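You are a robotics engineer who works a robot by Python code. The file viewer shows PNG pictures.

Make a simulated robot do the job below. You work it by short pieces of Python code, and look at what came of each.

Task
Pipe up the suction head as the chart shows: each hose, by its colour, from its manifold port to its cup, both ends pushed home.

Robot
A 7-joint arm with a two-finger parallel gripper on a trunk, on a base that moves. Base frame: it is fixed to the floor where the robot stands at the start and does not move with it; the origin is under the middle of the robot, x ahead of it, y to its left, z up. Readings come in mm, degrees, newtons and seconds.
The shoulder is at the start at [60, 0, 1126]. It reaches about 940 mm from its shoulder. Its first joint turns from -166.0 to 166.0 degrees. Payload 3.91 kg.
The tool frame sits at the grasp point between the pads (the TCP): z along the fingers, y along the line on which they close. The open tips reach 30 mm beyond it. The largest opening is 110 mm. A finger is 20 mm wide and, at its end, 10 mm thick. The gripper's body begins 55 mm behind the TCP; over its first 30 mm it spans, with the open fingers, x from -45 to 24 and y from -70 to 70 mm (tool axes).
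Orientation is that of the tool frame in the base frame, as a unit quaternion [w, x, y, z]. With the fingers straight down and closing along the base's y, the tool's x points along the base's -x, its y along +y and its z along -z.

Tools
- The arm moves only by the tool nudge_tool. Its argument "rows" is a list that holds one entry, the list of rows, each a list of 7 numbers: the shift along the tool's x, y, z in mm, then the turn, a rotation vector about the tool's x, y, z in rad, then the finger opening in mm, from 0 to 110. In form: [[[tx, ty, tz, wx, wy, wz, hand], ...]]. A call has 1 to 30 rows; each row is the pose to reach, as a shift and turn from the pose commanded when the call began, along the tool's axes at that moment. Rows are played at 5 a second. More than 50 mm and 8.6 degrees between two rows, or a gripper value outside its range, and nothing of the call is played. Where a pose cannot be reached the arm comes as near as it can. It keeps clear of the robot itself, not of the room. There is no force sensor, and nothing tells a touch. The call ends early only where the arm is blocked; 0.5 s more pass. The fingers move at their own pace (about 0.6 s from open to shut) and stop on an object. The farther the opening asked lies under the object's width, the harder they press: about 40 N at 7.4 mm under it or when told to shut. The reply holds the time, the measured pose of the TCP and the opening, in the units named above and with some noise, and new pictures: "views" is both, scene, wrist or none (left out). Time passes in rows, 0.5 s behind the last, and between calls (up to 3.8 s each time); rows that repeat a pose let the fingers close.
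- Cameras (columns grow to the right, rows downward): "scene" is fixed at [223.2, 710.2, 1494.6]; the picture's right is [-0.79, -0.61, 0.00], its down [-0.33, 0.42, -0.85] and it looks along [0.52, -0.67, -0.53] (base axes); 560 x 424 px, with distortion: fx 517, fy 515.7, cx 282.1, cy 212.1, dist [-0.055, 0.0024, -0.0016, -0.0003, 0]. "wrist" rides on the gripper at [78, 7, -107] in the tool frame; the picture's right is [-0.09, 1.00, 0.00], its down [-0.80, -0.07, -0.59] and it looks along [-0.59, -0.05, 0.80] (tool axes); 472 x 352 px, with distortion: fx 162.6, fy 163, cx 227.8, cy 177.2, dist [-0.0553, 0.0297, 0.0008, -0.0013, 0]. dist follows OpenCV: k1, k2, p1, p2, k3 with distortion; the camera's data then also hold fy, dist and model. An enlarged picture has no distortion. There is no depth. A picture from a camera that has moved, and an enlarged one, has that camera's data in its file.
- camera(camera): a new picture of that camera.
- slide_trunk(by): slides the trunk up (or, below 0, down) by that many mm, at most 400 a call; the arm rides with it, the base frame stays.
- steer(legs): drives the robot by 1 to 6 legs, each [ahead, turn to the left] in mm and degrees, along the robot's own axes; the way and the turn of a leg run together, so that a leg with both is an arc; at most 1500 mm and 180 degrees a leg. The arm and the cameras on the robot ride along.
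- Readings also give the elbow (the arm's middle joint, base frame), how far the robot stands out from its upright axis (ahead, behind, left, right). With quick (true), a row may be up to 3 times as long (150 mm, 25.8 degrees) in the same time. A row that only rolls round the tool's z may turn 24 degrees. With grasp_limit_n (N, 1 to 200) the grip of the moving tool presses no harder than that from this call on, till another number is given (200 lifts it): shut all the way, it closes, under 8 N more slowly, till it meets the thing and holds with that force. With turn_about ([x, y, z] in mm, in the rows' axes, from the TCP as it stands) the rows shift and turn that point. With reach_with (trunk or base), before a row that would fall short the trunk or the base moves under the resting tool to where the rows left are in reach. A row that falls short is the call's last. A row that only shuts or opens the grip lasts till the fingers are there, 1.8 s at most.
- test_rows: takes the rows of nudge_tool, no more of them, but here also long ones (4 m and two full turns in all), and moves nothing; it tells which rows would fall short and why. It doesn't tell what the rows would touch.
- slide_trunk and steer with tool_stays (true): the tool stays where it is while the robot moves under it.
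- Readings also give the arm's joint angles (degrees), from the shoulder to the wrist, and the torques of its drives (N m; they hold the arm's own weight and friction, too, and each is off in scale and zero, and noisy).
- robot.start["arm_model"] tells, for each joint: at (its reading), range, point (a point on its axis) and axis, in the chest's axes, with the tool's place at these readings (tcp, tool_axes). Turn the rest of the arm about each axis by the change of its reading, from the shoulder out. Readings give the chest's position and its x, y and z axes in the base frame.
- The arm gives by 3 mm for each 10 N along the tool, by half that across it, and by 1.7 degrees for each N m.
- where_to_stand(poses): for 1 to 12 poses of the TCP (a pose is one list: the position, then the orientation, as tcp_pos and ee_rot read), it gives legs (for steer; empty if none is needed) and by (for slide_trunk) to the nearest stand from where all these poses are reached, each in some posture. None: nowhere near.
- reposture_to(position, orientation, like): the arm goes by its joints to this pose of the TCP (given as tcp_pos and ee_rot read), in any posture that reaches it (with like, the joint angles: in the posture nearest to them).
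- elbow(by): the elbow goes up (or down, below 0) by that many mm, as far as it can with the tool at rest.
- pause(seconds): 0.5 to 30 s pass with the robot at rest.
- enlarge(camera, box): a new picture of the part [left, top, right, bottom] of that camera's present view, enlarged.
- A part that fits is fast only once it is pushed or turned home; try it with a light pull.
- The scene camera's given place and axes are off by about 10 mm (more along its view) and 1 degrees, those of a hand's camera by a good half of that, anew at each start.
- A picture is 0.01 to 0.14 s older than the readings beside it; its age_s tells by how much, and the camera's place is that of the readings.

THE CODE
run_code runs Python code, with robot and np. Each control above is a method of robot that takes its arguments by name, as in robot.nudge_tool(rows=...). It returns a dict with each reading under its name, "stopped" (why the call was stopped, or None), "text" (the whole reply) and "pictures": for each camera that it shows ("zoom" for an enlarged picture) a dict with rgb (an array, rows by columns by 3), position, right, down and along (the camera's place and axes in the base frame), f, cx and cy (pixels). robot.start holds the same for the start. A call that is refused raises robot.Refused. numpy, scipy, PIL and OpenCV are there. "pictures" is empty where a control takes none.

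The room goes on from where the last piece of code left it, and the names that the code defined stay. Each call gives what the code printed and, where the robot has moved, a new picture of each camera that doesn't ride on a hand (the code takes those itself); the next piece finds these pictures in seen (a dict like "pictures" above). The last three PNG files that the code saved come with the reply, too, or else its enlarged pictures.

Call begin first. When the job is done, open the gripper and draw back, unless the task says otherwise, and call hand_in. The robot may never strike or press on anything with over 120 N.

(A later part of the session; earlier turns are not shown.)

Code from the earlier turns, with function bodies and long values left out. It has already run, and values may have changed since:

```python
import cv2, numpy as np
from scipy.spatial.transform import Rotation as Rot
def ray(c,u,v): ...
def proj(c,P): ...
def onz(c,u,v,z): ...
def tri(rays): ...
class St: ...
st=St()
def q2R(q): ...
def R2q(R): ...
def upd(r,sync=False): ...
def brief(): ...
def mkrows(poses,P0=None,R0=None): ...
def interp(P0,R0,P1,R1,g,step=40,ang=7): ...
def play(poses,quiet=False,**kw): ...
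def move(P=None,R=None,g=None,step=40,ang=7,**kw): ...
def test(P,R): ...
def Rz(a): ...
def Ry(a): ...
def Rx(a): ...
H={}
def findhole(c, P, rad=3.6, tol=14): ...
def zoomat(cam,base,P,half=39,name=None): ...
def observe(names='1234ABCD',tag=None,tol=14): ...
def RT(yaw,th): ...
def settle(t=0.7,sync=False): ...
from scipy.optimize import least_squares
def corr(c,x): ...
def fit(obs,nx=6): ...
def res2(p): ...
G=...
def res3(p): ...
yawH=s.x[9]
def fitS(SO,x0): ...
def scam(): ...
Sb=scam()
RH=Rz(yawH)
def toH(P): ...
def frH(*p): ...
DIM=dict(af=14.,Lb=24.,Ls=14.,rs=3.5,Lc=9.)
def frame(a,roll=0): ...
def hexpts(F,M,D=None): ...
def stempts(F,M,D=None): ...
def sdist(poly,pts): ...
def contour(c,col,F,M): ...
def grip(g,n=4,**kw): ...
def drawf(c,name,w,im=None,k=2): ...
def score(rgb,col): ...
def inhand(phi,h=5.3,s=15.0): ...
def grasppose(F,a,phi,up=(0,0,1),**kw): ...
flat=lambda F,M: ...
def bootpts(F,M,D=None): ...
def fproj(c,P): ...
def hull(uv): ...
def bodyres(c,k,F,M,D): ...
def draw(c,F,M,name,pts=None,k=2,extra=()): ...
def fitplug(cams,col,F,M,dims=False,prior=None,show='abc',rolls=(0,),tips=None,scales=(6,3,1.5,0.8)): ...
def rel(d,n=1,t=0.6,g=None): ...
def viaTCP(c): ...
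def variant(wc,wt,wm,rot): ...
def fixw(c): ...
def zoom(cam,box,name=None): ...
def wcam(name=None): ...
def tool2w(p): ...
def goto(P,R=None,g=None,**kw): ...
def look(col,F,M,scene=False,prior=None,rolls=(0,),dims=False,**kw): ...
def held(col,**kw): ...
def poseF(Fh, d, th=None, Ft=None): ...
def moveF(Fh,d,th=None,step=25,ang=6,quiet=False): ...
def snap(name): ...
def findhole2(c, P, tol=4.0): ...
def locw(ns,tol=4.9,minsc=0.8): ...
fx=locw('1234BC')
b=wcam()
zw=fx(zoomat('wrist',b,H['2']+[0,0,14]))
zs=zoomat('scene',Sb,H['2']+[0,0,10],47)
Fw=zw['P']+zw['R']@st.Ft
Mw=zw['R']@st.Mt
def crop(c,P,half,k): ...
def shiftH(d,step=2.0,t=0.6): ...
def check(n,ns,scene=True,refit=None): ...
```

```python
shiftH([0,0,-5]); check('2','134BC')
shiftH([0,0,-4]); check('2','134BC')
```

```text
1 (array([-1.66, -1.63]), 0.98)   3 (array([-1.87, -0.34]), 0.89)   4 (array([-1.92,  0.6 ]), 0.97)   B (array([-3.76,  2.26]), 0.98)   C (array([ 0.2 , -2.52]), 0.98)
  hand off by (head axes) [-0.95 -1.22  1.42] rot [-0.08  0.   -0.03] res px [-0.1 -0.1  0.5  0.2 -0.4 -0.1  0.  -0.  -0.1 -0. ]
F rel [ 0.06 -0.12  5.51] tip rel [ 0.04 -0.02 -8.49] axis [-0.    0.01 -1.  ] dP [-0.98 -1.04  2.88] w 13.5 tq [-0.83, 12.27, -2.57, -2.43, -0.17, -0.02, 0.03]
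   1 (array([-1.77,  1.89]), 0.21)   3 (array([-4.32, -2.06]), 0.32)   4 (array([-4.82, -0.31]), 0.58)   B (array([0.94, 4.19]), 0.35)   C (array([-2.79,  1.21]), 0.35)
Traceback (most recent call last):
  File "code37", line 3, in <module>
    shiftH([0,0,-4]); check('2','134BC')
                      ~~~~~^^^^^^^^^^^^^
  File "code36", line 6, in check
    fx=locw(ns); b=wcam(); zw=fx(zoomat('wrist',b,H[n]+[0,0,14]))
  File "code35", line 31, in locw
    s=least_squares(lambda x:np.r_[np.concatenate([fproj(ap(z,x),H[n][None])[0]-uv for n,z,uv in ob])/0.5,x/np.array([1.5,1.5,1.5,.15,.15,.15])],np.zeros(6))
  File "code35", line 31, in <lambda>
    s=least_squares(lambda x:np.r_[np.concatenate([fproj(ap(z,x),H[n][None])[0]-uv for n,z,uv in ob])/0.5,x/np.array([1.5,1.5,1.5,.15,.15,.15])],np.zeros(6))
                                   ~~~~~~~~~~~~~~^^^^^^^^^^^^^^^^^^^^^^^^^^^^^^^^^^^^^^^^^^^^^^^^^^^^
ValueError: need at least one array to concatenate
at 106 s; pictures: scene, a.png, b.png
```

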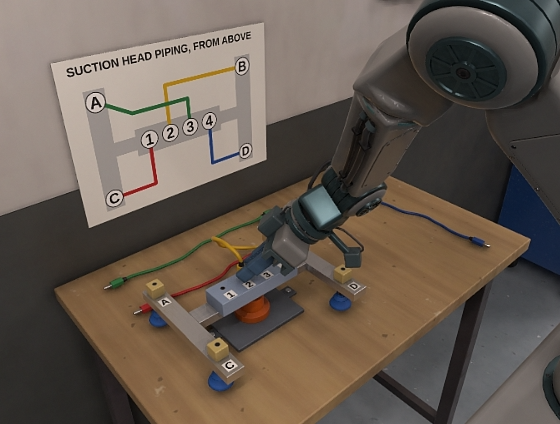

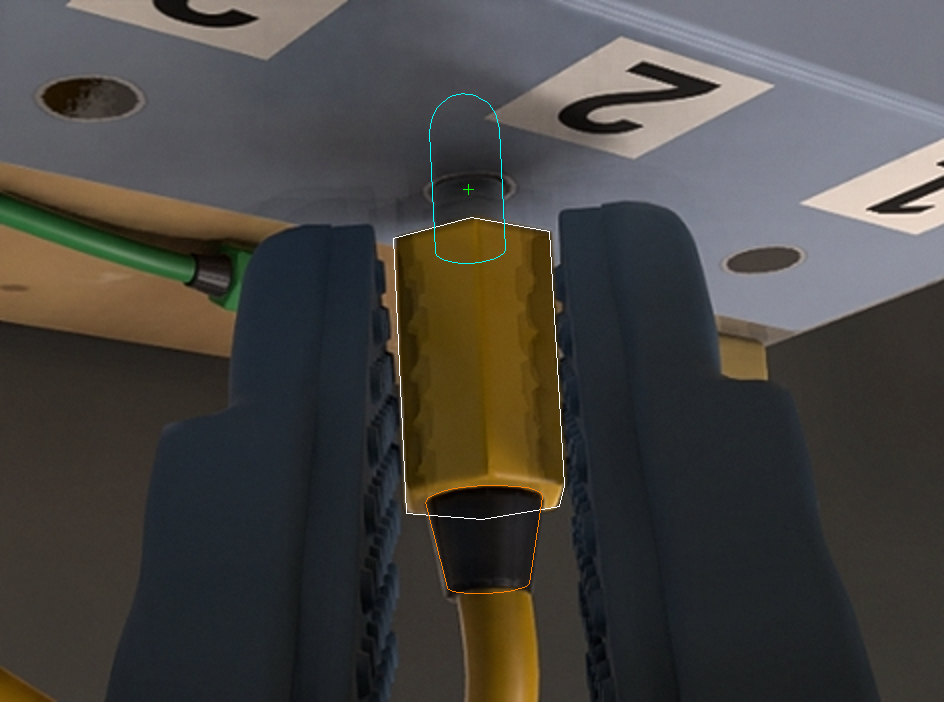

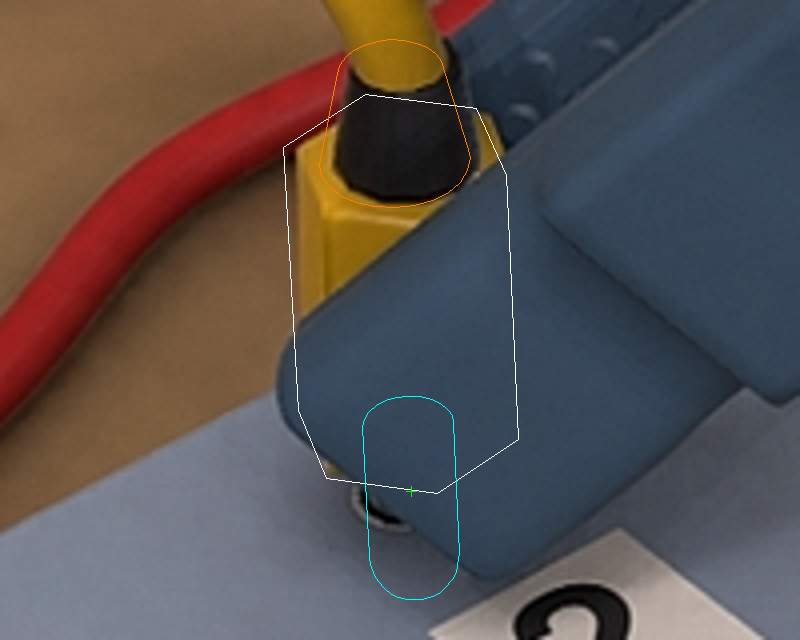

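```python
def locw(ns,minsc=0.8,verbose=False):
    b=wcam(); zs=[(n,zoomat('wrist',b,H[n])) for n in ns]; zs=[(n,z) for n,z in zs if z is not None]
    piv=tool2w(st.Ft)
    def ap(c,x):
        c=dict(c); Q=Rot.from_rotvec(np.radians(x[3:])).as_matrix()
        c['position']=piv+Q@(c['position']-piv)+x[:3]
        for k in('right','down','along'): c[k]=Q@c[k]
        c['P']=piv+Q@(c['P']-piv)+x[:3]; c['R']=Q@c['R']; return c
    best=None
    for x0 in [st.P-st.cP]+[np.array([0,0,dz]) for dz in (0,3,-3,6,9)]:
        fs=[findhole2(ap(z,np.r_[x0,0,0,0]),H[n],4.9) for n,z in zs]
        sc=sum(f[2] for f in fs if f and f[2]>minsc)
        if best is None or sc>best[0]+0.2: best=(sc,fs)
        if sc>0.9*len(zs): break
    ob=[(n,z,f[0]) for (n,z),f in zip(zs,best[1]) if f and f[2]>minsc]
    sg=np.array([3,3,3,.2,.2,.2])
    s=least_squares(lambda x:np.r_[np.concatenate([fproj(ap(z,x),H[n][None])[0]-uv for n,z,uv in ob])/0.5,x/sg],np.zeros(6))
    print('  holes',''.join(o[0] for o in ob),'hand off',s.x[:3]@RH,'rot',s.x[3:],'res max',abs(s.fun[:-6]*.5).max().round(1))
    st.off=s.x[:3]
    return lambda c:ap(c,s.x)
check('2','134BC')
```

```text
holes 134BC hand off [-1.17 -1.31  3.61] rot [0.01 0.02 0.07] res max 0.3
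F rel [ 0.02 -0.16  3.84] tip rel [  0.06  -0.   -10.16] axis [ 0.    0.01 -1.  ] dP [-2.52 -0.91  3.88] w 13.5 tq [-0.47, 9.98, -1.91, -0.55, -0.8, 0.51, 0.03]
at 106 s; pictures: a.png, b.png
```

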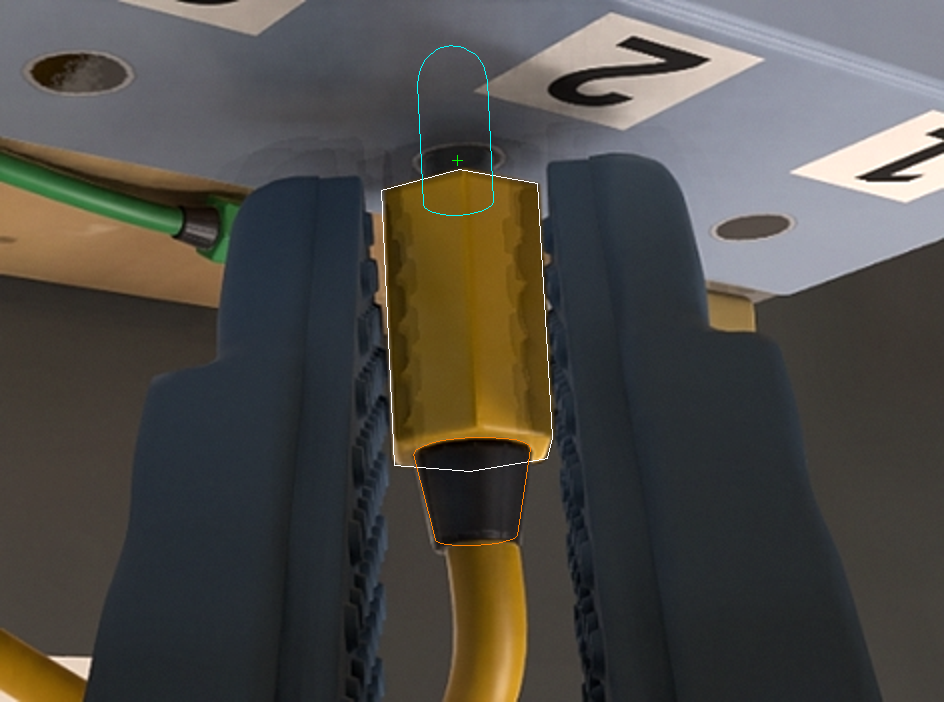

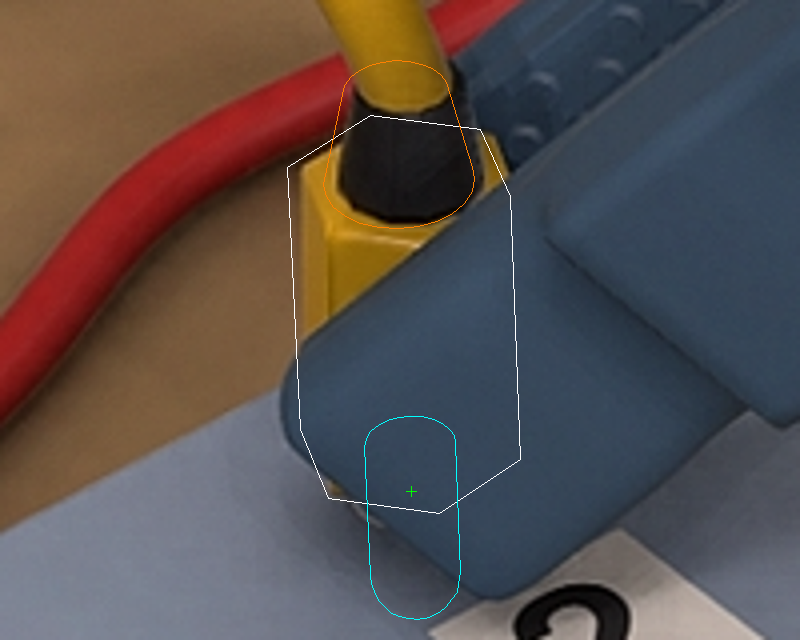

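```python
dv=np.array([np.cos(np.radians(40)),np.sin(np.radians(40)),0])
shiftH(np.array([0,0,-2.5])+1.0*dv); check('2','134BC',scene=False)
shiftH(np.array([0,0,-2.5])+0.3*dv); check('2','134BC')
```

```text
holes 134BC hand off [-1.62 -1.91  3.41] rot [-0.16 -0.02 -0.13] res max 0.5
F rel [ 0.14 -0.08  1.04] tip rel [  0.13   0.03 -12.96] axis [-0.    0.01 -1.  ] dP [-2.5  -1.41  2.88] w 13.5 tq [-0.8, 11.06, -2.1, -2.08, -0.31, 0.18, 0.02]
  holes 134BC hand off [-1.85 -1.95  4.62] rot [ 0.03 -0.04 -0.08] res max 0.3
F rel [ 0.16 -0.04 -0.3 ] tip rel [  0.15   0.08 -14.3 ] axis [-0.    0.01 -1.  ] dP [-2.29 -2.95  4.98] w 13.5 tq [-1.14, 10.38, -1.55, -2.11, -0.33, 0.21, -0.01]
at 108 s; pictures: scene, a.png, b.png
```

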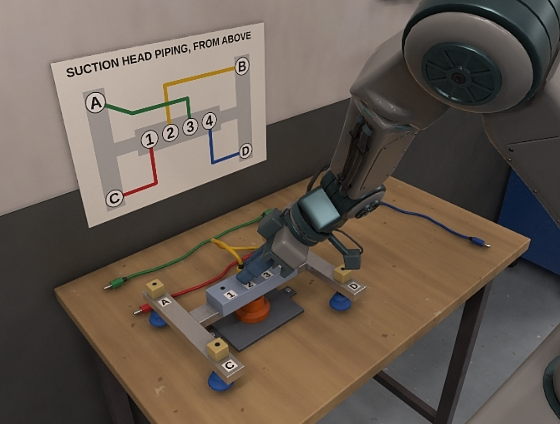

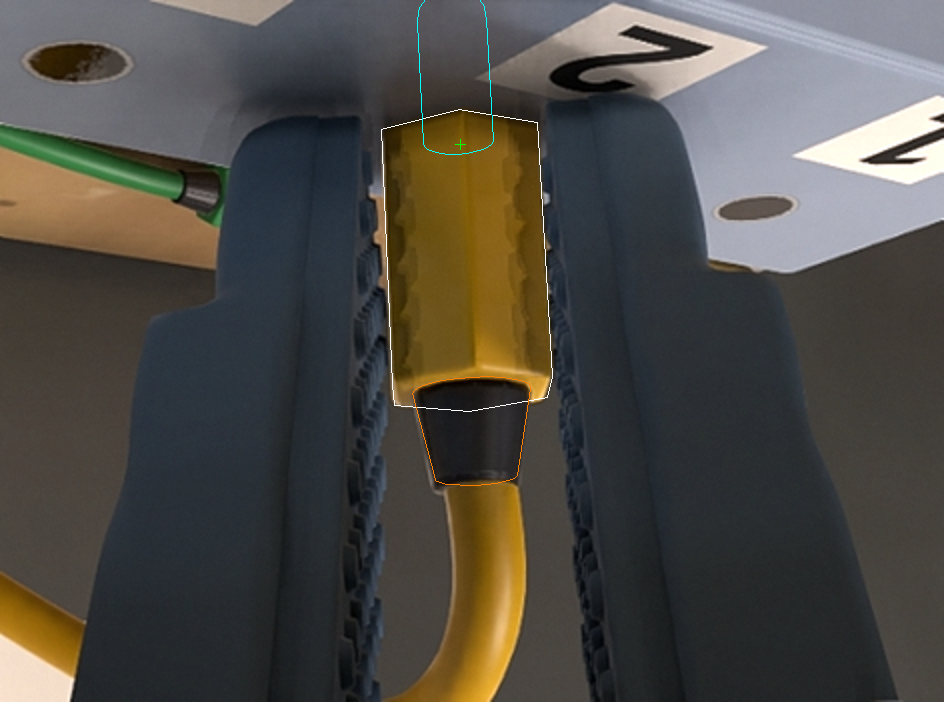

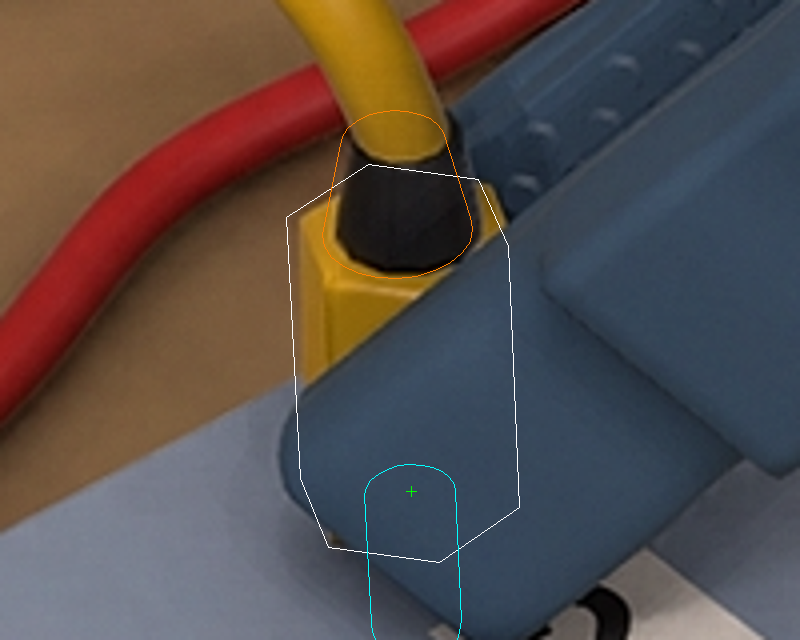

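```python
shiftH(np.array([0,0,-1.5])); check('2','134BC',scene=False)
shiftH(np.array([0,0,7.0])-1.3*dv); check('2','134BC',scene=False)
shiftH(np.array([0,0,2.5])); check('2','134BC',scene=False)
shiftH(np.array([0,0,-3.0])); check('2','134BC',scene=False)
```

```text
holes 134BC hand off [-1.91 -2.08  6.02] rot [-0.14 -0.01  0.01] res max 0.5
F rel [ 0.18 -0.05 -0.29] tip rel [  0.19   0.09 -14.29] axis [ 0.    0.01 -1.  ] dP [-2.39 -2.97  6.38] w 13.5 tq [-1.04, 8.39, -0.88, -0.76, -0.73, 0.53, -0.01]
  holes 134BC hand off [-0.69 -0.95 -0.76] rot [-0.11  0.02  0.01] res max 0.3
F rel [ 0.21  0.03 -0.3 ] tip rel [  0.13   0.06 -14.3 ] axis [-0.01  0.   -1.  ] dP [-1.13 -1.88 -0.42] w 13.5 tq [-0.88, 14.76, -3.55, -4.25, 0.47, -0.46, 0.05]
  holes 134BC hand off [-0.34 -0.66 -2.99] rot [-0.02 -0.02  0.02] res max 0.4
F rel [ 0.3   0.07 -0.3 ] tip rel [  0.1    0.01 -14.3 ] axis [-0.01 -0.   -1.  ] dP [-1.9  -1.   -1.52] w 13.5 tq [-0.96, 19.44, -4.95, -8.32, 1.7, -1.24, 0.09]
  holes 134BC hand off [-0.64 -0.94 -0.07] rot [-0.11  0.07  0.1 ] res max 0.4
F rel [ 0.18 -0.   -0.18] tip rel [  0.04   0.01 -14.18] axis [-0.01  0.   -1.  ] dP [-2.06 -1.23  1.38] w 13.5 tq [-1.09, 16.95, -4.23, -6.53, 1.36, -0.81, 0.01]
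at 113 s; pictures: scene, a.png
```

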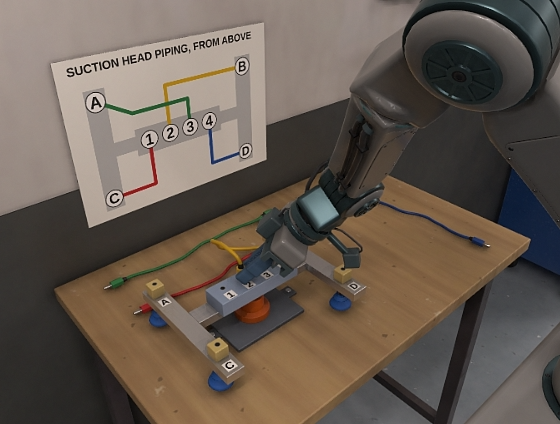

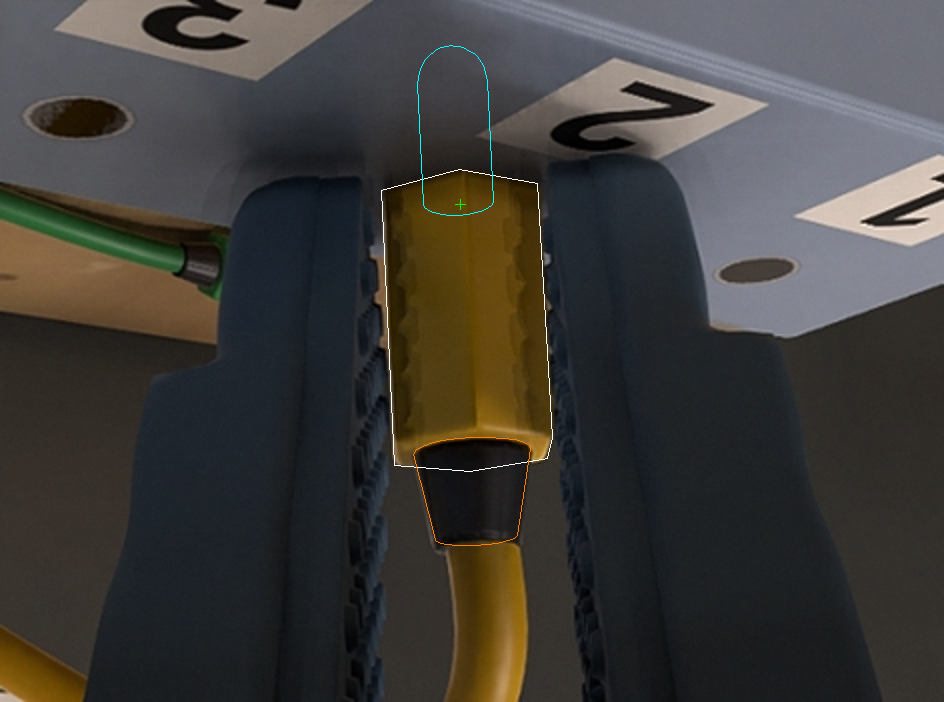

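```python
shiftH([0,0,0.7],t=0.5)
grip(25,4)
move(st.cP+[0,0,3],quiet=True)
move(st.cP-st.cR[:,2]*25,step=10); settle(0.5)
fx=locw('134BC'); b=wcam(); zw=fx(zoomat('wrist',b,H['2']+[0,0,14]))
M2=st.eR@st.Mt
F2,M2=fitplug([zw],'yellow',H['2'],M2,prior=lambda F,M:np.r_[(F-H['2'])[:2]/0.1,M[:2,2]/0.005])
move(st.cP-st.cR[:,2]*40+[0,0,60],step=25); settle(0.5)
z=zoomat('scene',Sb,frH(60,-80,-20),100,'b')
```

```text
t 115.4 P [654.5 252.2 998.4] dP [-2.14 -0.85  0.58] dR [ 0.04 -0.04  0.04] w 25.6 J [120.5, -39.2, 125.5, 130.2, -61.6, -47.9, 55.1] stop None
t 117.0 P [ 642.2  244.3 1019.6] dP [ 0.25 -0.32  0.4 ] dR [ 0.04 -0.04  0.04] w 25.6 J [118.7, -34.5, 122.7, 132.6, -65.4, -46.3, 55.7] stop None
  holes 134BC hand off [-0.69 -1.05 -0.33] rot [-0.12  0.01  0.01] res max 0.3
fit cost 124.9 med 0.33 F [675.32 263.52 968.04] H [ 0.09 17.96  0.01] axis [-0.    0.01 -1.  ] corner [-0.06 -1.   -0.01] {}
t 118.7 P [ 618.1  230.1 1109.8] dP [-0.33 -1.04  1.18] dR [ 0.04 -0.04  0.04] w 25.6 J [108.3, -14.7, 112.9, 132.7, -89.5, -33.3, 72.0] stop None
at 119 s; pictures: scene, a.png, b.png
```

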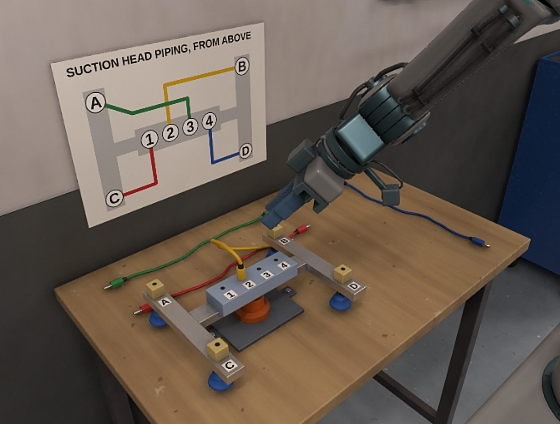

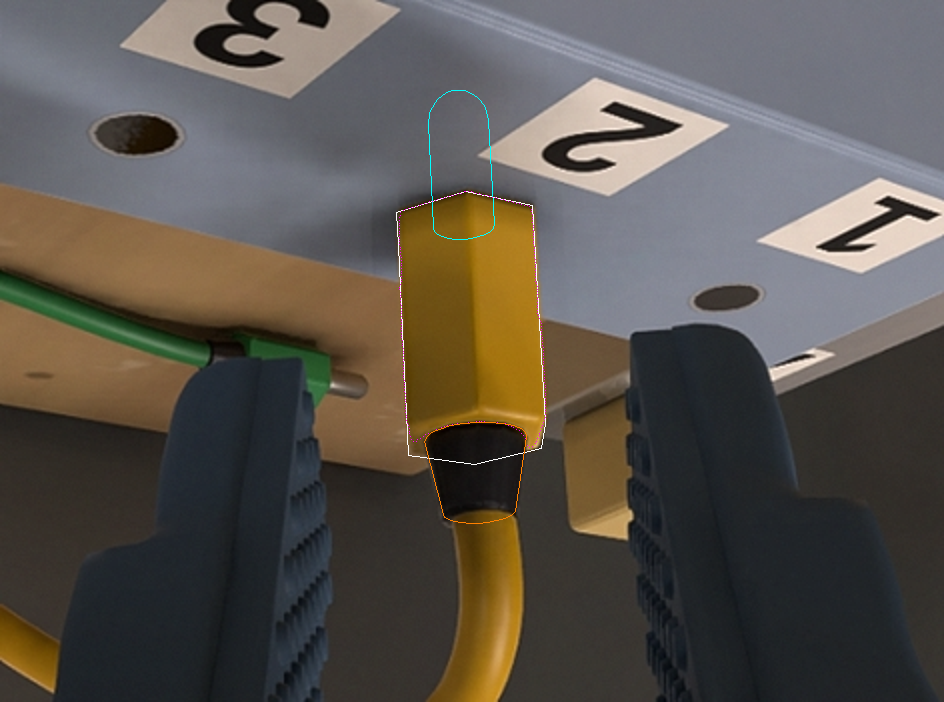

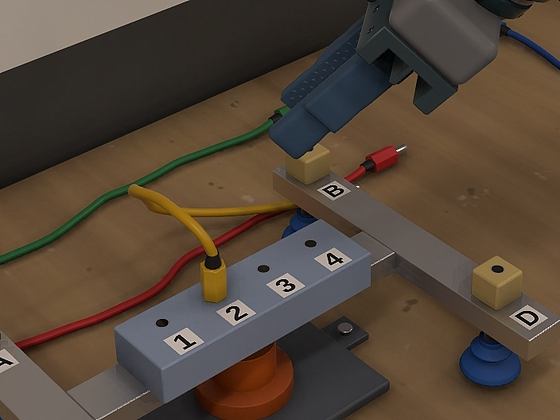

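```python
def repost(P,R,like=None):
    kw=dict(like=[float(x) for x in like]) if like is not None else {}
    r=robot.reposture_to(position=[float(x) for x in P],orientation=R2q(R),**kw); upd(r)
    st.cP=np.array(P,float); st.cR=R.copy(); settle(0.5); brief(); print(st.r['elbow'])
move(frH(-40,-40,210),RT(20,20))
repost(frH(90,-170,170),RT(60,0),like=[15,30,0,90,0,60,-70])
W=wcam('w')
```

```text
t 120.5 P [ 624.5  213.3 1178. ] dP [-1.13 -0.25 -0.03] dR [-0.02  0.12 -0.11] w 25.6 J [96.3, -24.6, 94.4, 112.3, -136.9, -54.3, 129.5] stop None
t 126.4 P [ 731.2   62.  1138.3] dP [ 0.56 -0.64  0.27] dR [-0.06  0.1   0.1 ] w 25.6 J [3.2, 32.9, 6.3, 77.0, -3.8, 70.4, -67.1] stop None
[393.5, 110.9, 1426.9]
at 126 s; pictures: scene, w.png
```

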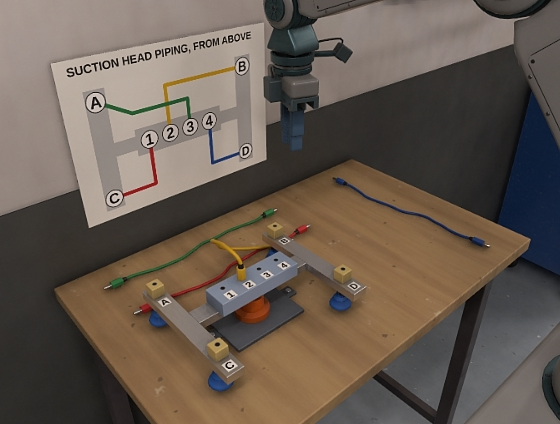

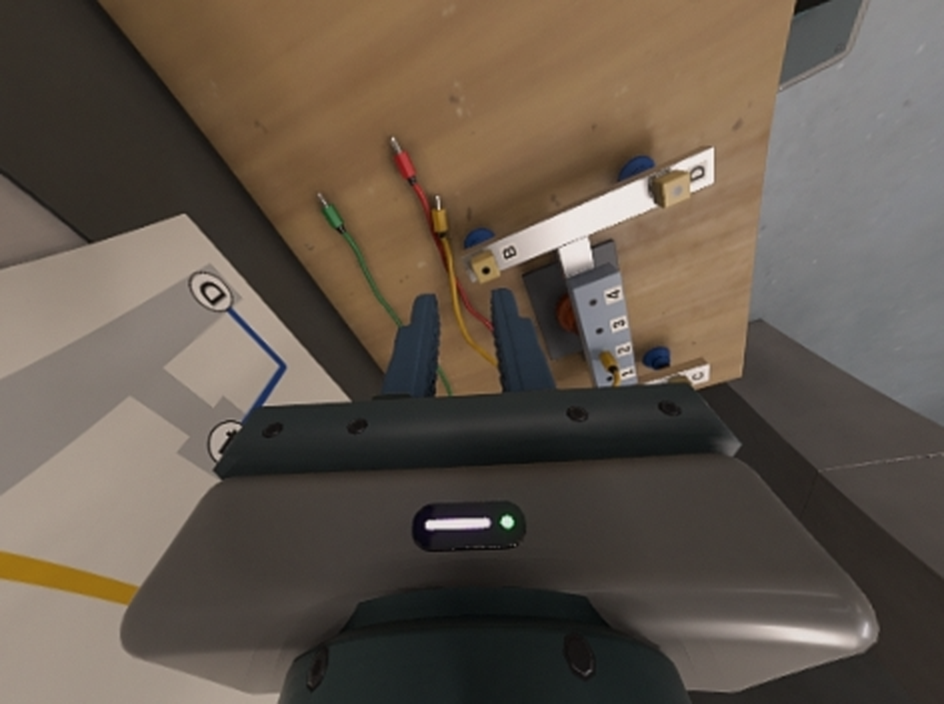

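```python
fx=locw('34BD')
Py=onz(W,220,109,889); print(toH(Py))
z=zoomat('wrist',W,Py,39); z=fx(z)
a=onz(W,219,98,889)-onz(W,221,118,889); a/=np.linalg.norm(a)
F,M=fitplug([z],'yellow',Py+11*a,frame(a,30),rolls=(0,20,40)); print(M[:,2]@RH)
z=zoomat('wrist',W,frH(130,-100,-80),80,'b')
```

```text
holes 34B hand off [ 0.39 -0.54 -0.43] rot [-0.04 -0.03  0.09] res max 0.1
[ 113.31 -169.54  -79.03]
fit cost 10.8 med 0.13 F [751.08  50.31 885.49] H [ 112.3  -178.52  -82.54] axis [-0.46 -0.89  0.02] corner [ 0.82 -0.42  0.4 ] {}
[-0.3  -0.95  0.02]
at 126 s; pictures: a.png, b.png
```

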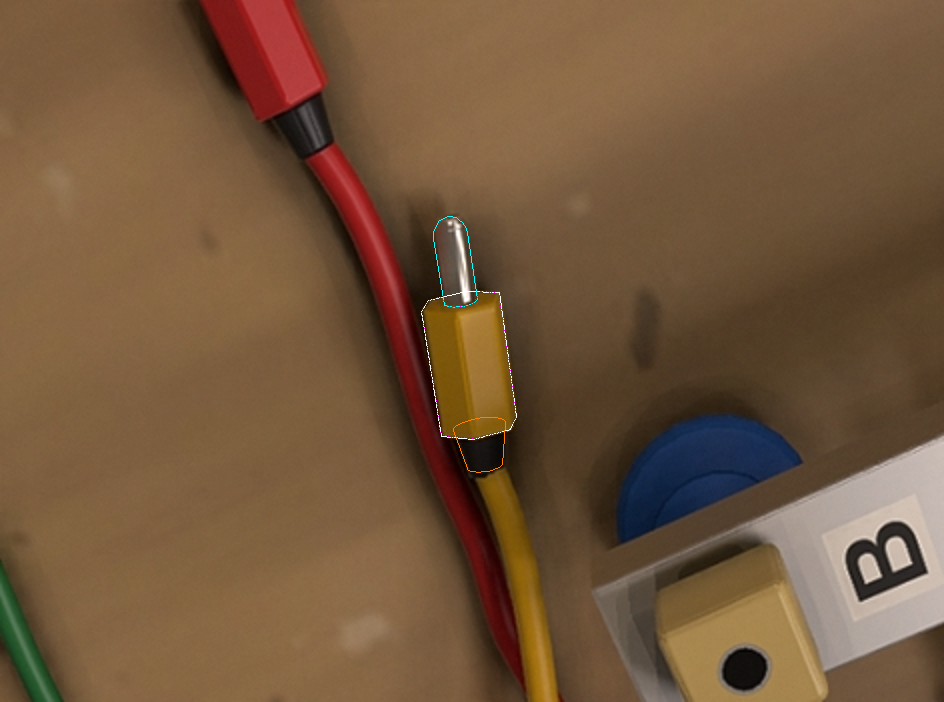

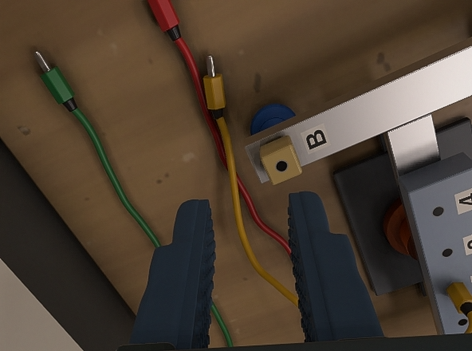

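```python
st.cP=st.cP+st.off
Fy,My=F,M
Fr=np.array([750.64,-12.53,887.5]); Mr=frame(np.array([-0.18,-0.98,0]),30)
def vgrasp(F,a,camside,s=12.5,h=5.3,tilt=0):
    # fingers square to the plug; camside +1: camera on the stem side, -1: on the hose side
    a=a/np.linalg.norm(a); z=np.array([0,0,-1.]); z=z-a*(z@a); z/=np.linalg.norm(z); x=camside*a
    R=np.stack([x,np.cross(z,x),z],1)
    return F-R@np.array([camside*s,0,30-h]),R
Pg,Rg=vgrasp(Fr,Mr[:,2],1)
move(Pg+[0,0,120],Rg,g=30); goto(Pg+[0,0,25],Rg)
Fr,Mr=look('red',Fr,Mr,prior=flat)
```

```text
t 127.7 P [ 752.4    0.7 1032.7] dP [-0.5   0.94  0.5 ] dR [0.12 0.4  0.18] w 30.2 J [10.3, 44.4, 9.7, 75.0, -7.6, 61.7, -89.7] stop None
t 129.2 P [754.    0.9 936.9] dP [ 1.1   1.14 -0.3 ] dR [ 0.1   0.23 -0.05] w 30.2 J [9.9, 51.8, 9.0, 77.7, -9.0, 51.4, -88.7] stop None
fit cost 110.9 med 0.26 F [749.33 -13.42 886.27] H [ 121.83 -241.56  -81.76] axis [-0.19 -0.98 -0.  ] corner [ 0.81 -0.16  0.57] {}
 in tool [13.65  0.92 50.93] axis [1.   0.01 0.  ] phi 0.1
at 129 s; pictures: scene, a.png
```

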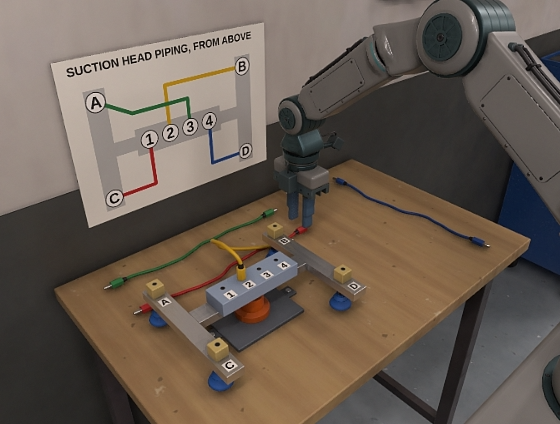

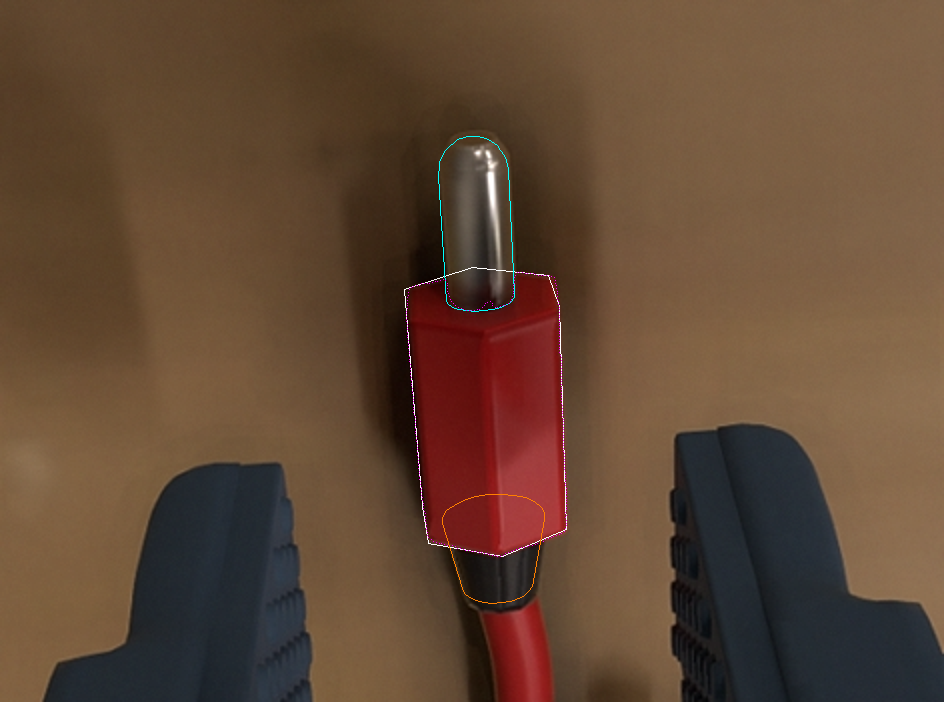

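```python
Pg,Rg=vgrasp(Fr,Mr[:,2],1,h=4.0)
goto(Pg,Rg,step=12); grip(16,2,quiet=True); grip(0,4)
move(st.cP+[0,0,2],quiet=True)
move(st.cP+RH@[42,-22,0],Rz(18)@st.cR,step=10,ang=4); move(st.cP+[0,0,-1.5],quiet=True)
grip(28,3); move(st.cP+[0,0,110],step=30); settle(0.5)
W=wcam('w')
```

```text
t 130.7 P [752.   -0.7 911.9] dP [ 0.3   0.51 -0.4 ] dR [-0.03  0.26  0.11] w 30.2 J [10.0, 53.8, 8.7, 78.2, -9.3, 48.9, -88.2] stop None
t 132.6 P [752.2  -0.6 911.6] dP [ 0.5   0.61 -0.7 ] dR [-0.03  0.26  0.11] w 13.6 J [9.9, 53.9, 8.6, 78.1, -9.3, 48.9, -88.2] stop None
t 134.6 P [789.7 -30.  914.5] dP [0.54 0.28 0.2 ] dR [-0.06  0.07  0.12] w 13.6 J [13.1, 60.4, 13.1, 64.6, -13.5, 56.4, -106.5] stop None
t 136.0 P [788.8 -30.6 912.6] dP [-0.36 -0.32 -0.2 ] dR [-0.13 -0.02  0.12] w 28.3 J [13.0, 60.5, 13.0, 64.6, -13.6, 56.3, -106.4] stop None
t 137.3 P [ 788.1  -29.8 1024.3] dP [-1.06  0.48  1.5 ] dR [-0.13 -0.02  0.12] w 28.3 J [13.6, 52.2, 14.6, 62.0, -12.4, 67.1, -107.2] stop None
at 138 s; pictures: scene, w.png
```

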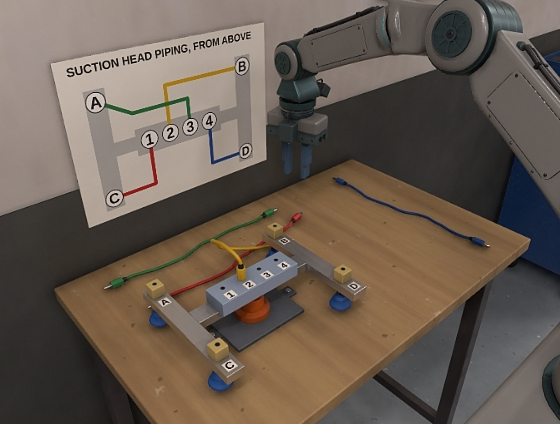

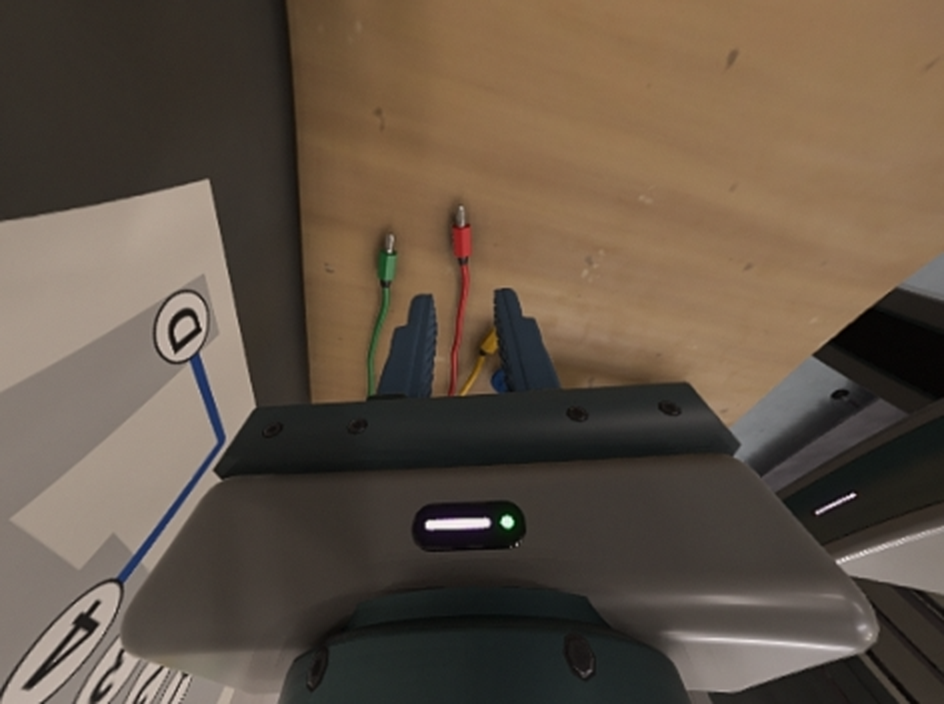

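```python
Fy[2]=887; ay=My[:,2]*[1,1,0]
Pg,Rg=vgrasp(Fy,ay,-1)
move(frH(120,-200,110),step=30)
move(frH(116,-170,110),RT(-30,0),quiet=True); move(Pg+[0,0,150],Rg)
yawg=np.degrees(np.arctan2(-Rg[1,0],-Rg[0,0])); print(yawg)
Ri=RT(yawg,-90); Ft=np.array([-12.5,0,24.7])
print(robot.test_rows(rows=[mkrows([(Pg,Rg,30),(Pg+[0,0,100],Rg,30),(H['B']+[0,0,60]-Ri@Ft,Ri,30),(H['B']-Ri@Ft,Ri,30)])])['text'])
settle(0.5)
Fy,My=look('yellow',Fy,My)
W=wcam('w')
```

```text
t 138.8 P [ 755.2   27.1 1078.7] dP [ 0.33 -0.71  0.67] dR [-0.13 -0.02  0.12] w 28.3 J [11.4, 41.1, 15.8, 73.9, -11.3, 66.4, -102.3] stop None
t 145.9 P [ 757.2   61.4 1061.5] dP [ 0.37 -0.01 -0.2 ] dR [ 0.2   0.12 -0.09] w 28.3 J [-19.3, 44.1, -31.0, 75.8, 23.0, 66.4, 93.2] stop None
-117.39087036041654
every row is in reach
fit cost 20.5 med 0.15 F [749.43  48.52 886.64] H [ 110.98 -180.58  -81.39] axis [-0.46 -0.88  0.07] corner [ 0.83 -0.4   0.4 ] {}
 in tool [-14.61  -0.28 175.09] axis [-1.   -0.01 -0.07] phi -176.1
at 146 s; pictures: scene, a.png, w.png
```

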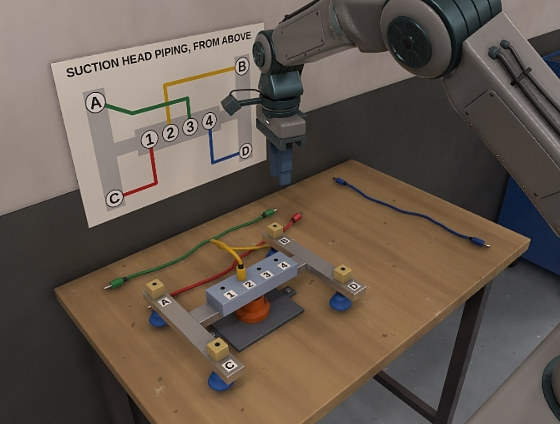

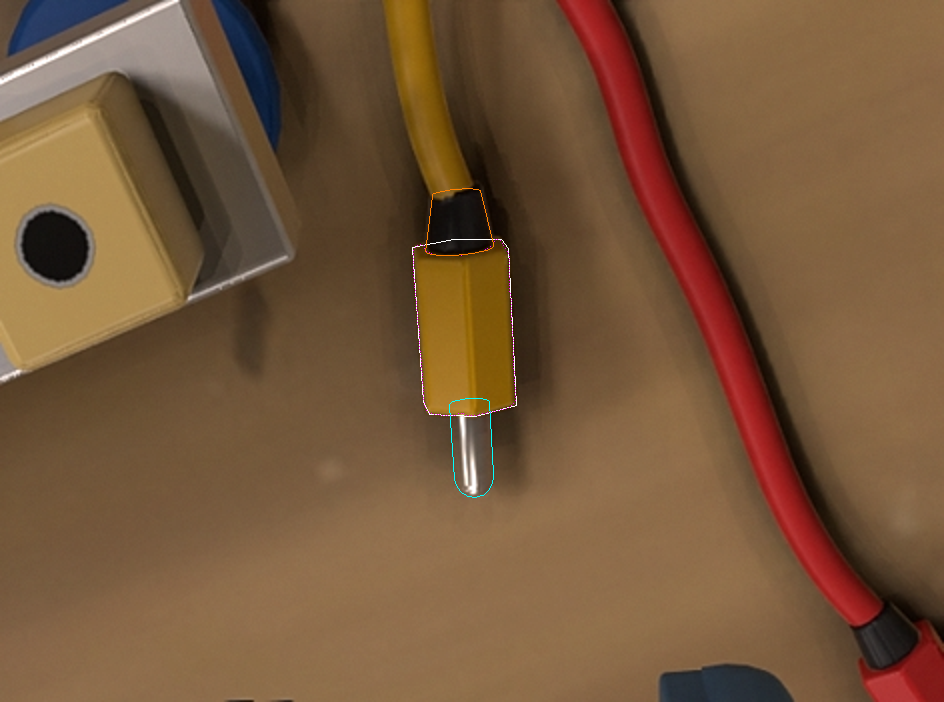

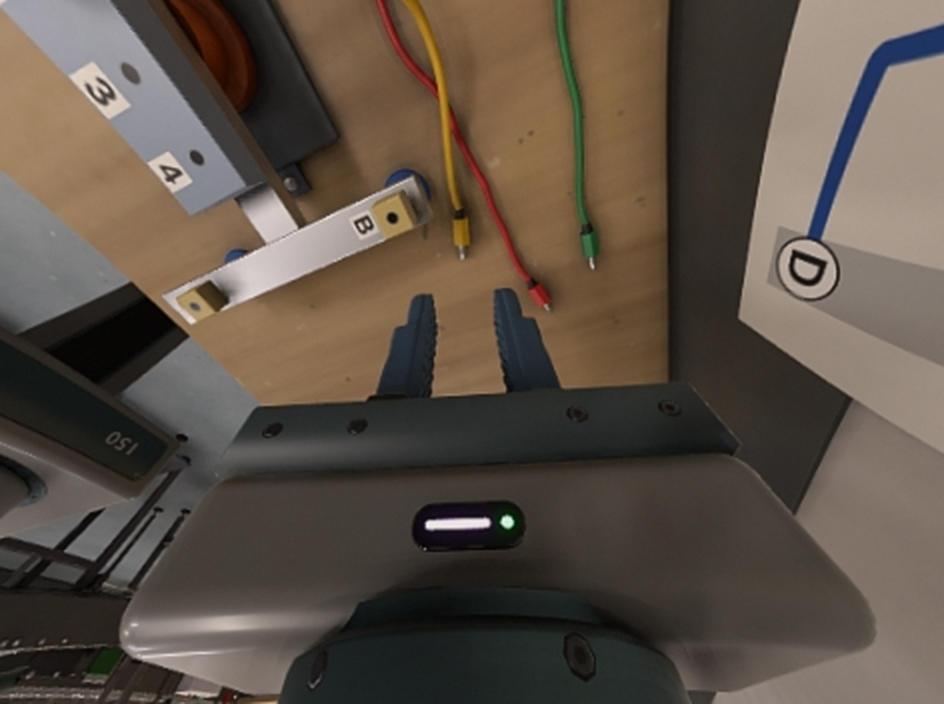

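```python
Fy[2]=887
Pg,Rg=vgrasp(Fy,My[:,2]*[1,1,0],-1,s=13)
goto(Pg+[0,0,22],Rg,g=22,step=25)
Fy,My=look('yellow',Fy,My,prior=flat)
Fy2=Fy.copy(); Fy2[2]=0.5*(Fy[2]+887)
Pg,Rg=vgrasp(Fy2,My[:,2]*[1,1,0],-1,s=13,h=5.0)
goto(Pg,Rg,step=8)
Fy,My=look('yellow',Fy,My,prior=flat)
z=zoomat('scene',Sb,H['B']+[0,0,10],70,'b')
```

```text
t 148.5 P [755.2  58.2 933.7] dP [-0.26 -1.84  0.  ] dR [0.08 0.31 0.01] w 22.3 J [-18.2, 53.7, -28.5, 80.8, 28.8, 53.0, 89.3] stop None
fit cost 66.5 med 0.18 F [749.64  49.68 886.65] H [ 110.99 -179.4   -81.38] axis [-0.46 -0.89  0.  ] corner [ 0.8  -0.42  0.43] {}
 in tool [-11.88  -0.13  47.05] axis [-1.  0. -0.] phi -179.9
t 149.9 P [755.6  62.1 911.1] dP [-0.06  0.9  -0.72] dR [ 0.08  0.31 -0.05] w 22.3 J [-17.9, 55.6, -27.6, 80.9, 29.6, 51.0, 88.9] stop None
fit cost 90.1 med 0.2 F [750.17  49.69 886.86] H [ 111.5  -179.3   -81.17] axis [-0.47 -0.89  0.  ] corner [ 0.79 -0.42  0.44] {}
 in tool [-12.75   0.63  24.95] axis [-1. -0. -0.] phi -179.8
at 150 s; pictures: scene, a.png, b.png
```

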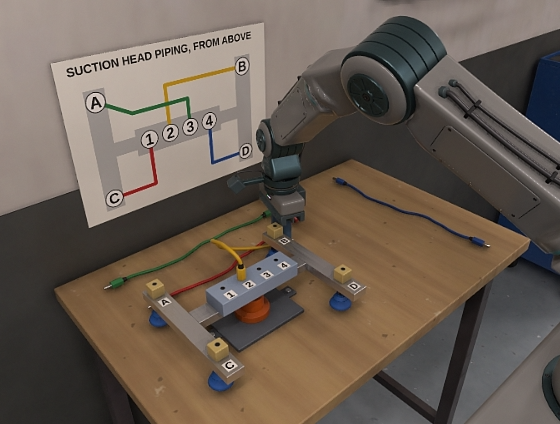

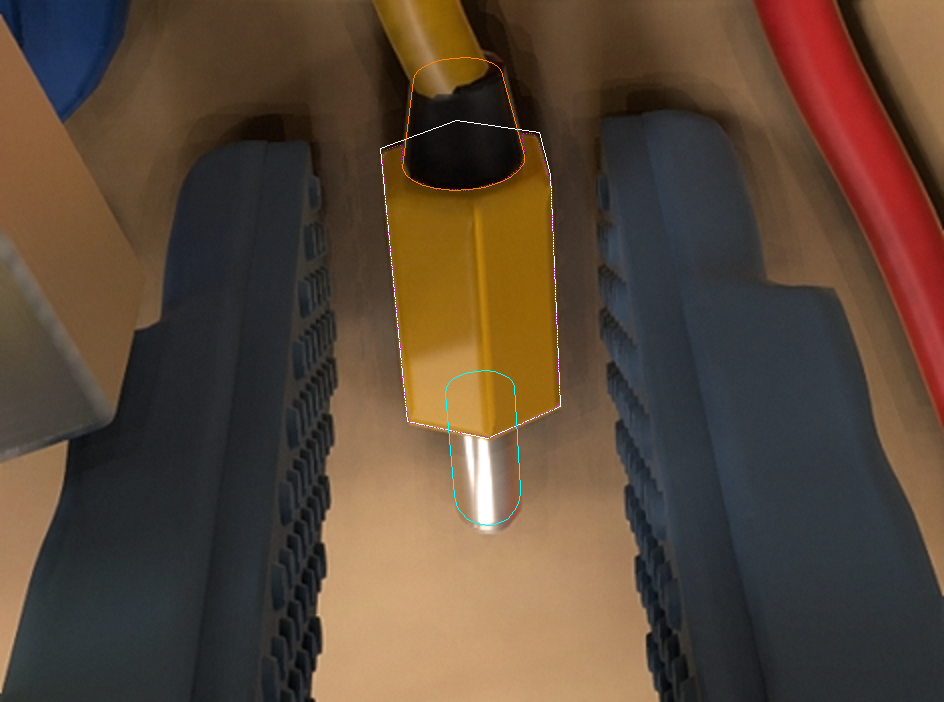

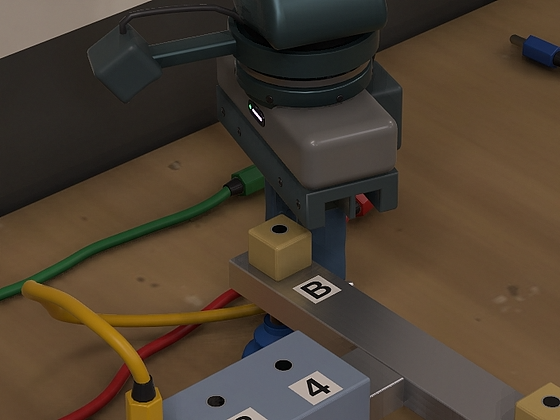

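```python
grip(15,2,quiet=True); grip(0,4)
Fy,My=look('yellow',Fy,My)
def moveFR(Fh,R1,step=20,ang=6,quiet=False):
    F0=tool2w(st.Ft); F1=frH(Fh)
    return play([(p-R@st.Ft,R,g) for p,R,g in interp(F0,st.cR,F1,R1,st.g,step,ang)],quiet=quiet)
def Rplug(d):
    # tool rotation that puts the held plug's axis straight down with the fingers pointing along d (head frame, deg)
    a=st.Mt[:,2]; a=a/np.linalg.norm(a); f=np.array([0,0,1.])-a*a[2]; f/=np.linalg.norm(f)
    A=np.stack([a,f,np.cross(a,f)],1)
    aw=np.array([0,0,-1.]); fw=Rz(d+yawH)@[1,0,0]
    return np.stack([aw,fw,np.cross(aw,fw)],1)@A.T
shiftH([0,0,6],step=6,t=0.5); shiftH([22,-4,15],step=10,t=0.5)
moveFR([135,-165,60],st.cR); snap('b')
moveFR([110,-150,70],Rplug(70)); settle(0.7); print(st.r['elbow'])
held('yellow')
```

```text
t 151.9 P [755.9  62.3 910.8] dP [ 0.24  1.1  -1.02] dR [ 0.08  0.31 -0.05] w 13.1 J [-17.9, 55.7, -27.6, 80.9, 29.6, 51.0, 89.0] stop None
fit cost 208.9 med 0.56 F [748.4  48.  884.5] H [ 110.06 -181.27  -83.53] axis [-0.47 -0.88  0.05] corner [ 0.82 -0.41  0.4 ] {}
 in tool [-15.06  -0.13  27.32] axis [-1.   -0.   -0.05] phi -177.1
t 156.3 P [ 783.2   74.2 1056.7] dP [0.29 1.3  1.35] dR [ 0.02  0.41 -0.05] w 13.1 J [-19.3, 48.3, -31.3, 69.1, 24.5, 69.2, 95.4] stop None
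t 160.0 P [ 739.4   53.9 1053.4] dP [-0.47 -0.58  1.71] dR [-0.18 -0.07  0.01] w 13.1 J [25.3, 54.9, 7.3, 92.3, 87.2, 88.0, 32.9] stop None
[431.0, -28.6, 1316.3]
fit cost 382.7 med 0.87 F [ 754.76   80.21 1036.85] H [ 110.64 -148.44   68.82] axis [-0.01 -0.04 -1.  ] corner [ 0.57 -0.82  0.03] {}
 in tool [-16.2   -0.16  29.02] axis [-1.    0.01 -0.08] phi -175.3
at 161 s; pictures: scene, b.png, a.png
```

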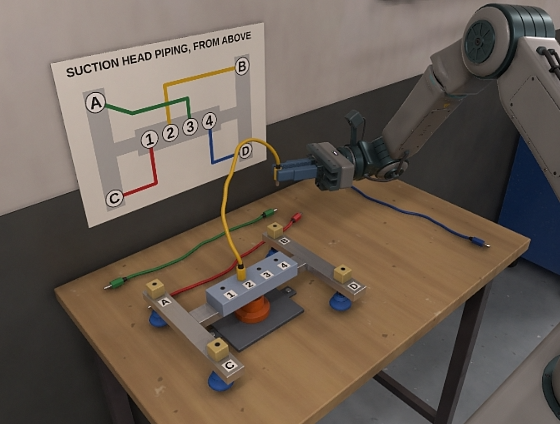

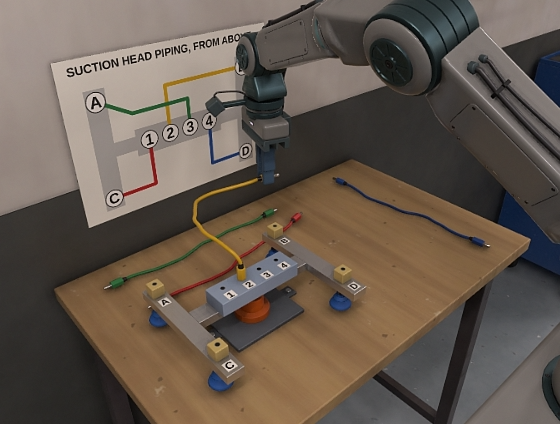

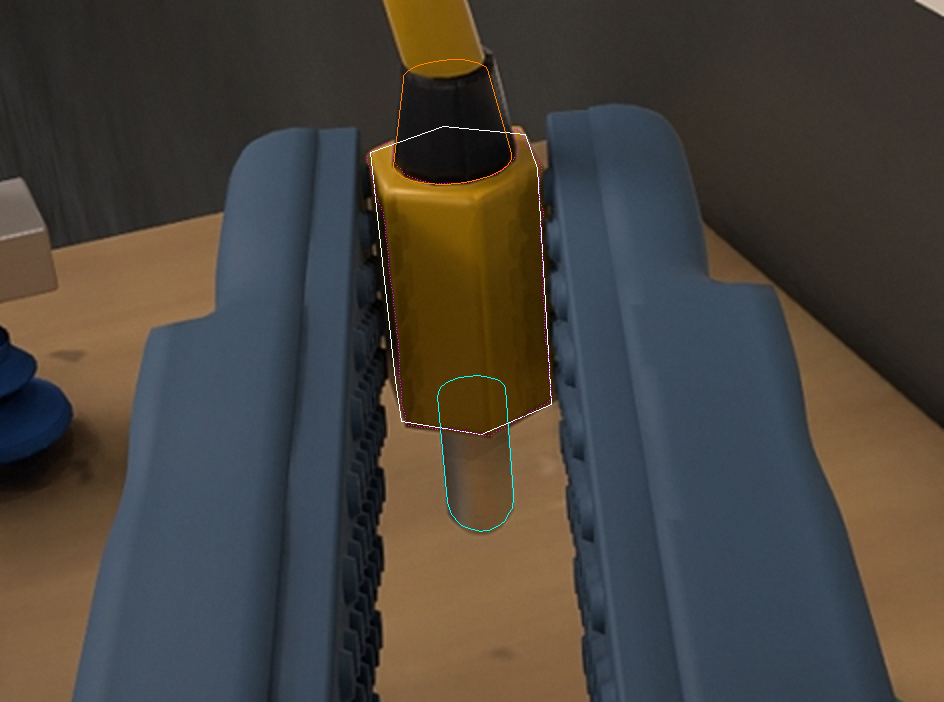

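```python
st.Ft=np.array([-12.9,0.0,25.0]); 
def setaxis(a):
    a=np.array(a,float); a/=np.linalg.norm(a); v=np.cross(st.Mt[:,2],a); s=np.linalg.norm(v)
    if s>1e-9: st.Mt=Rot.from_rotvec(v/s*np.arcsin(min(s,1))).as_matrix()@st.Mt
setaxis([-1,0,0])
moveFR(np.array(G['B'])+[0,0,45],Rplug(70))
moveFR(np.array(G['B'])+[0,0,19],Rplug(70),step=10); settle(0.7)
check('B','134AB'); W=wcam('c')
```

```text
t 161.6 P [ 719.9   86.9 1019.2] dP [-1.2   0.7  -0.73] dR [ 0.19 -0.17 -0.21] w 13.1 J [23.7, 54.9, 7.3, 98.9, 87.8, 84.6, 26.4] stop None
t 162.6 P [721.   87.3 994.1] dP [-0.1   1.1   0.17] dR [ 0.19 -0.17 -0.21] w 13.1 J [23.7, 58.3, 7.3, 97.5, 87.6, 84.5, 24.5] stop None
  holes 34AB hand off [ 0.29 -0.32  0.13] rot [ 0.06 -0.09  0.12] res max 0.2
F rel [ 0.37 -0.3  19.21] tip rel [ 0.39 -0.24  5.21] axis [ 0.  0. -1.] dP [-0.39  1.05  0.27] w 13.1 tq [-0.73, -22.91, 1.55, -3.97, 0.48, 0.76, 0.02]
at 163 s; pictures: scene, a.png, b.png, c.png
```

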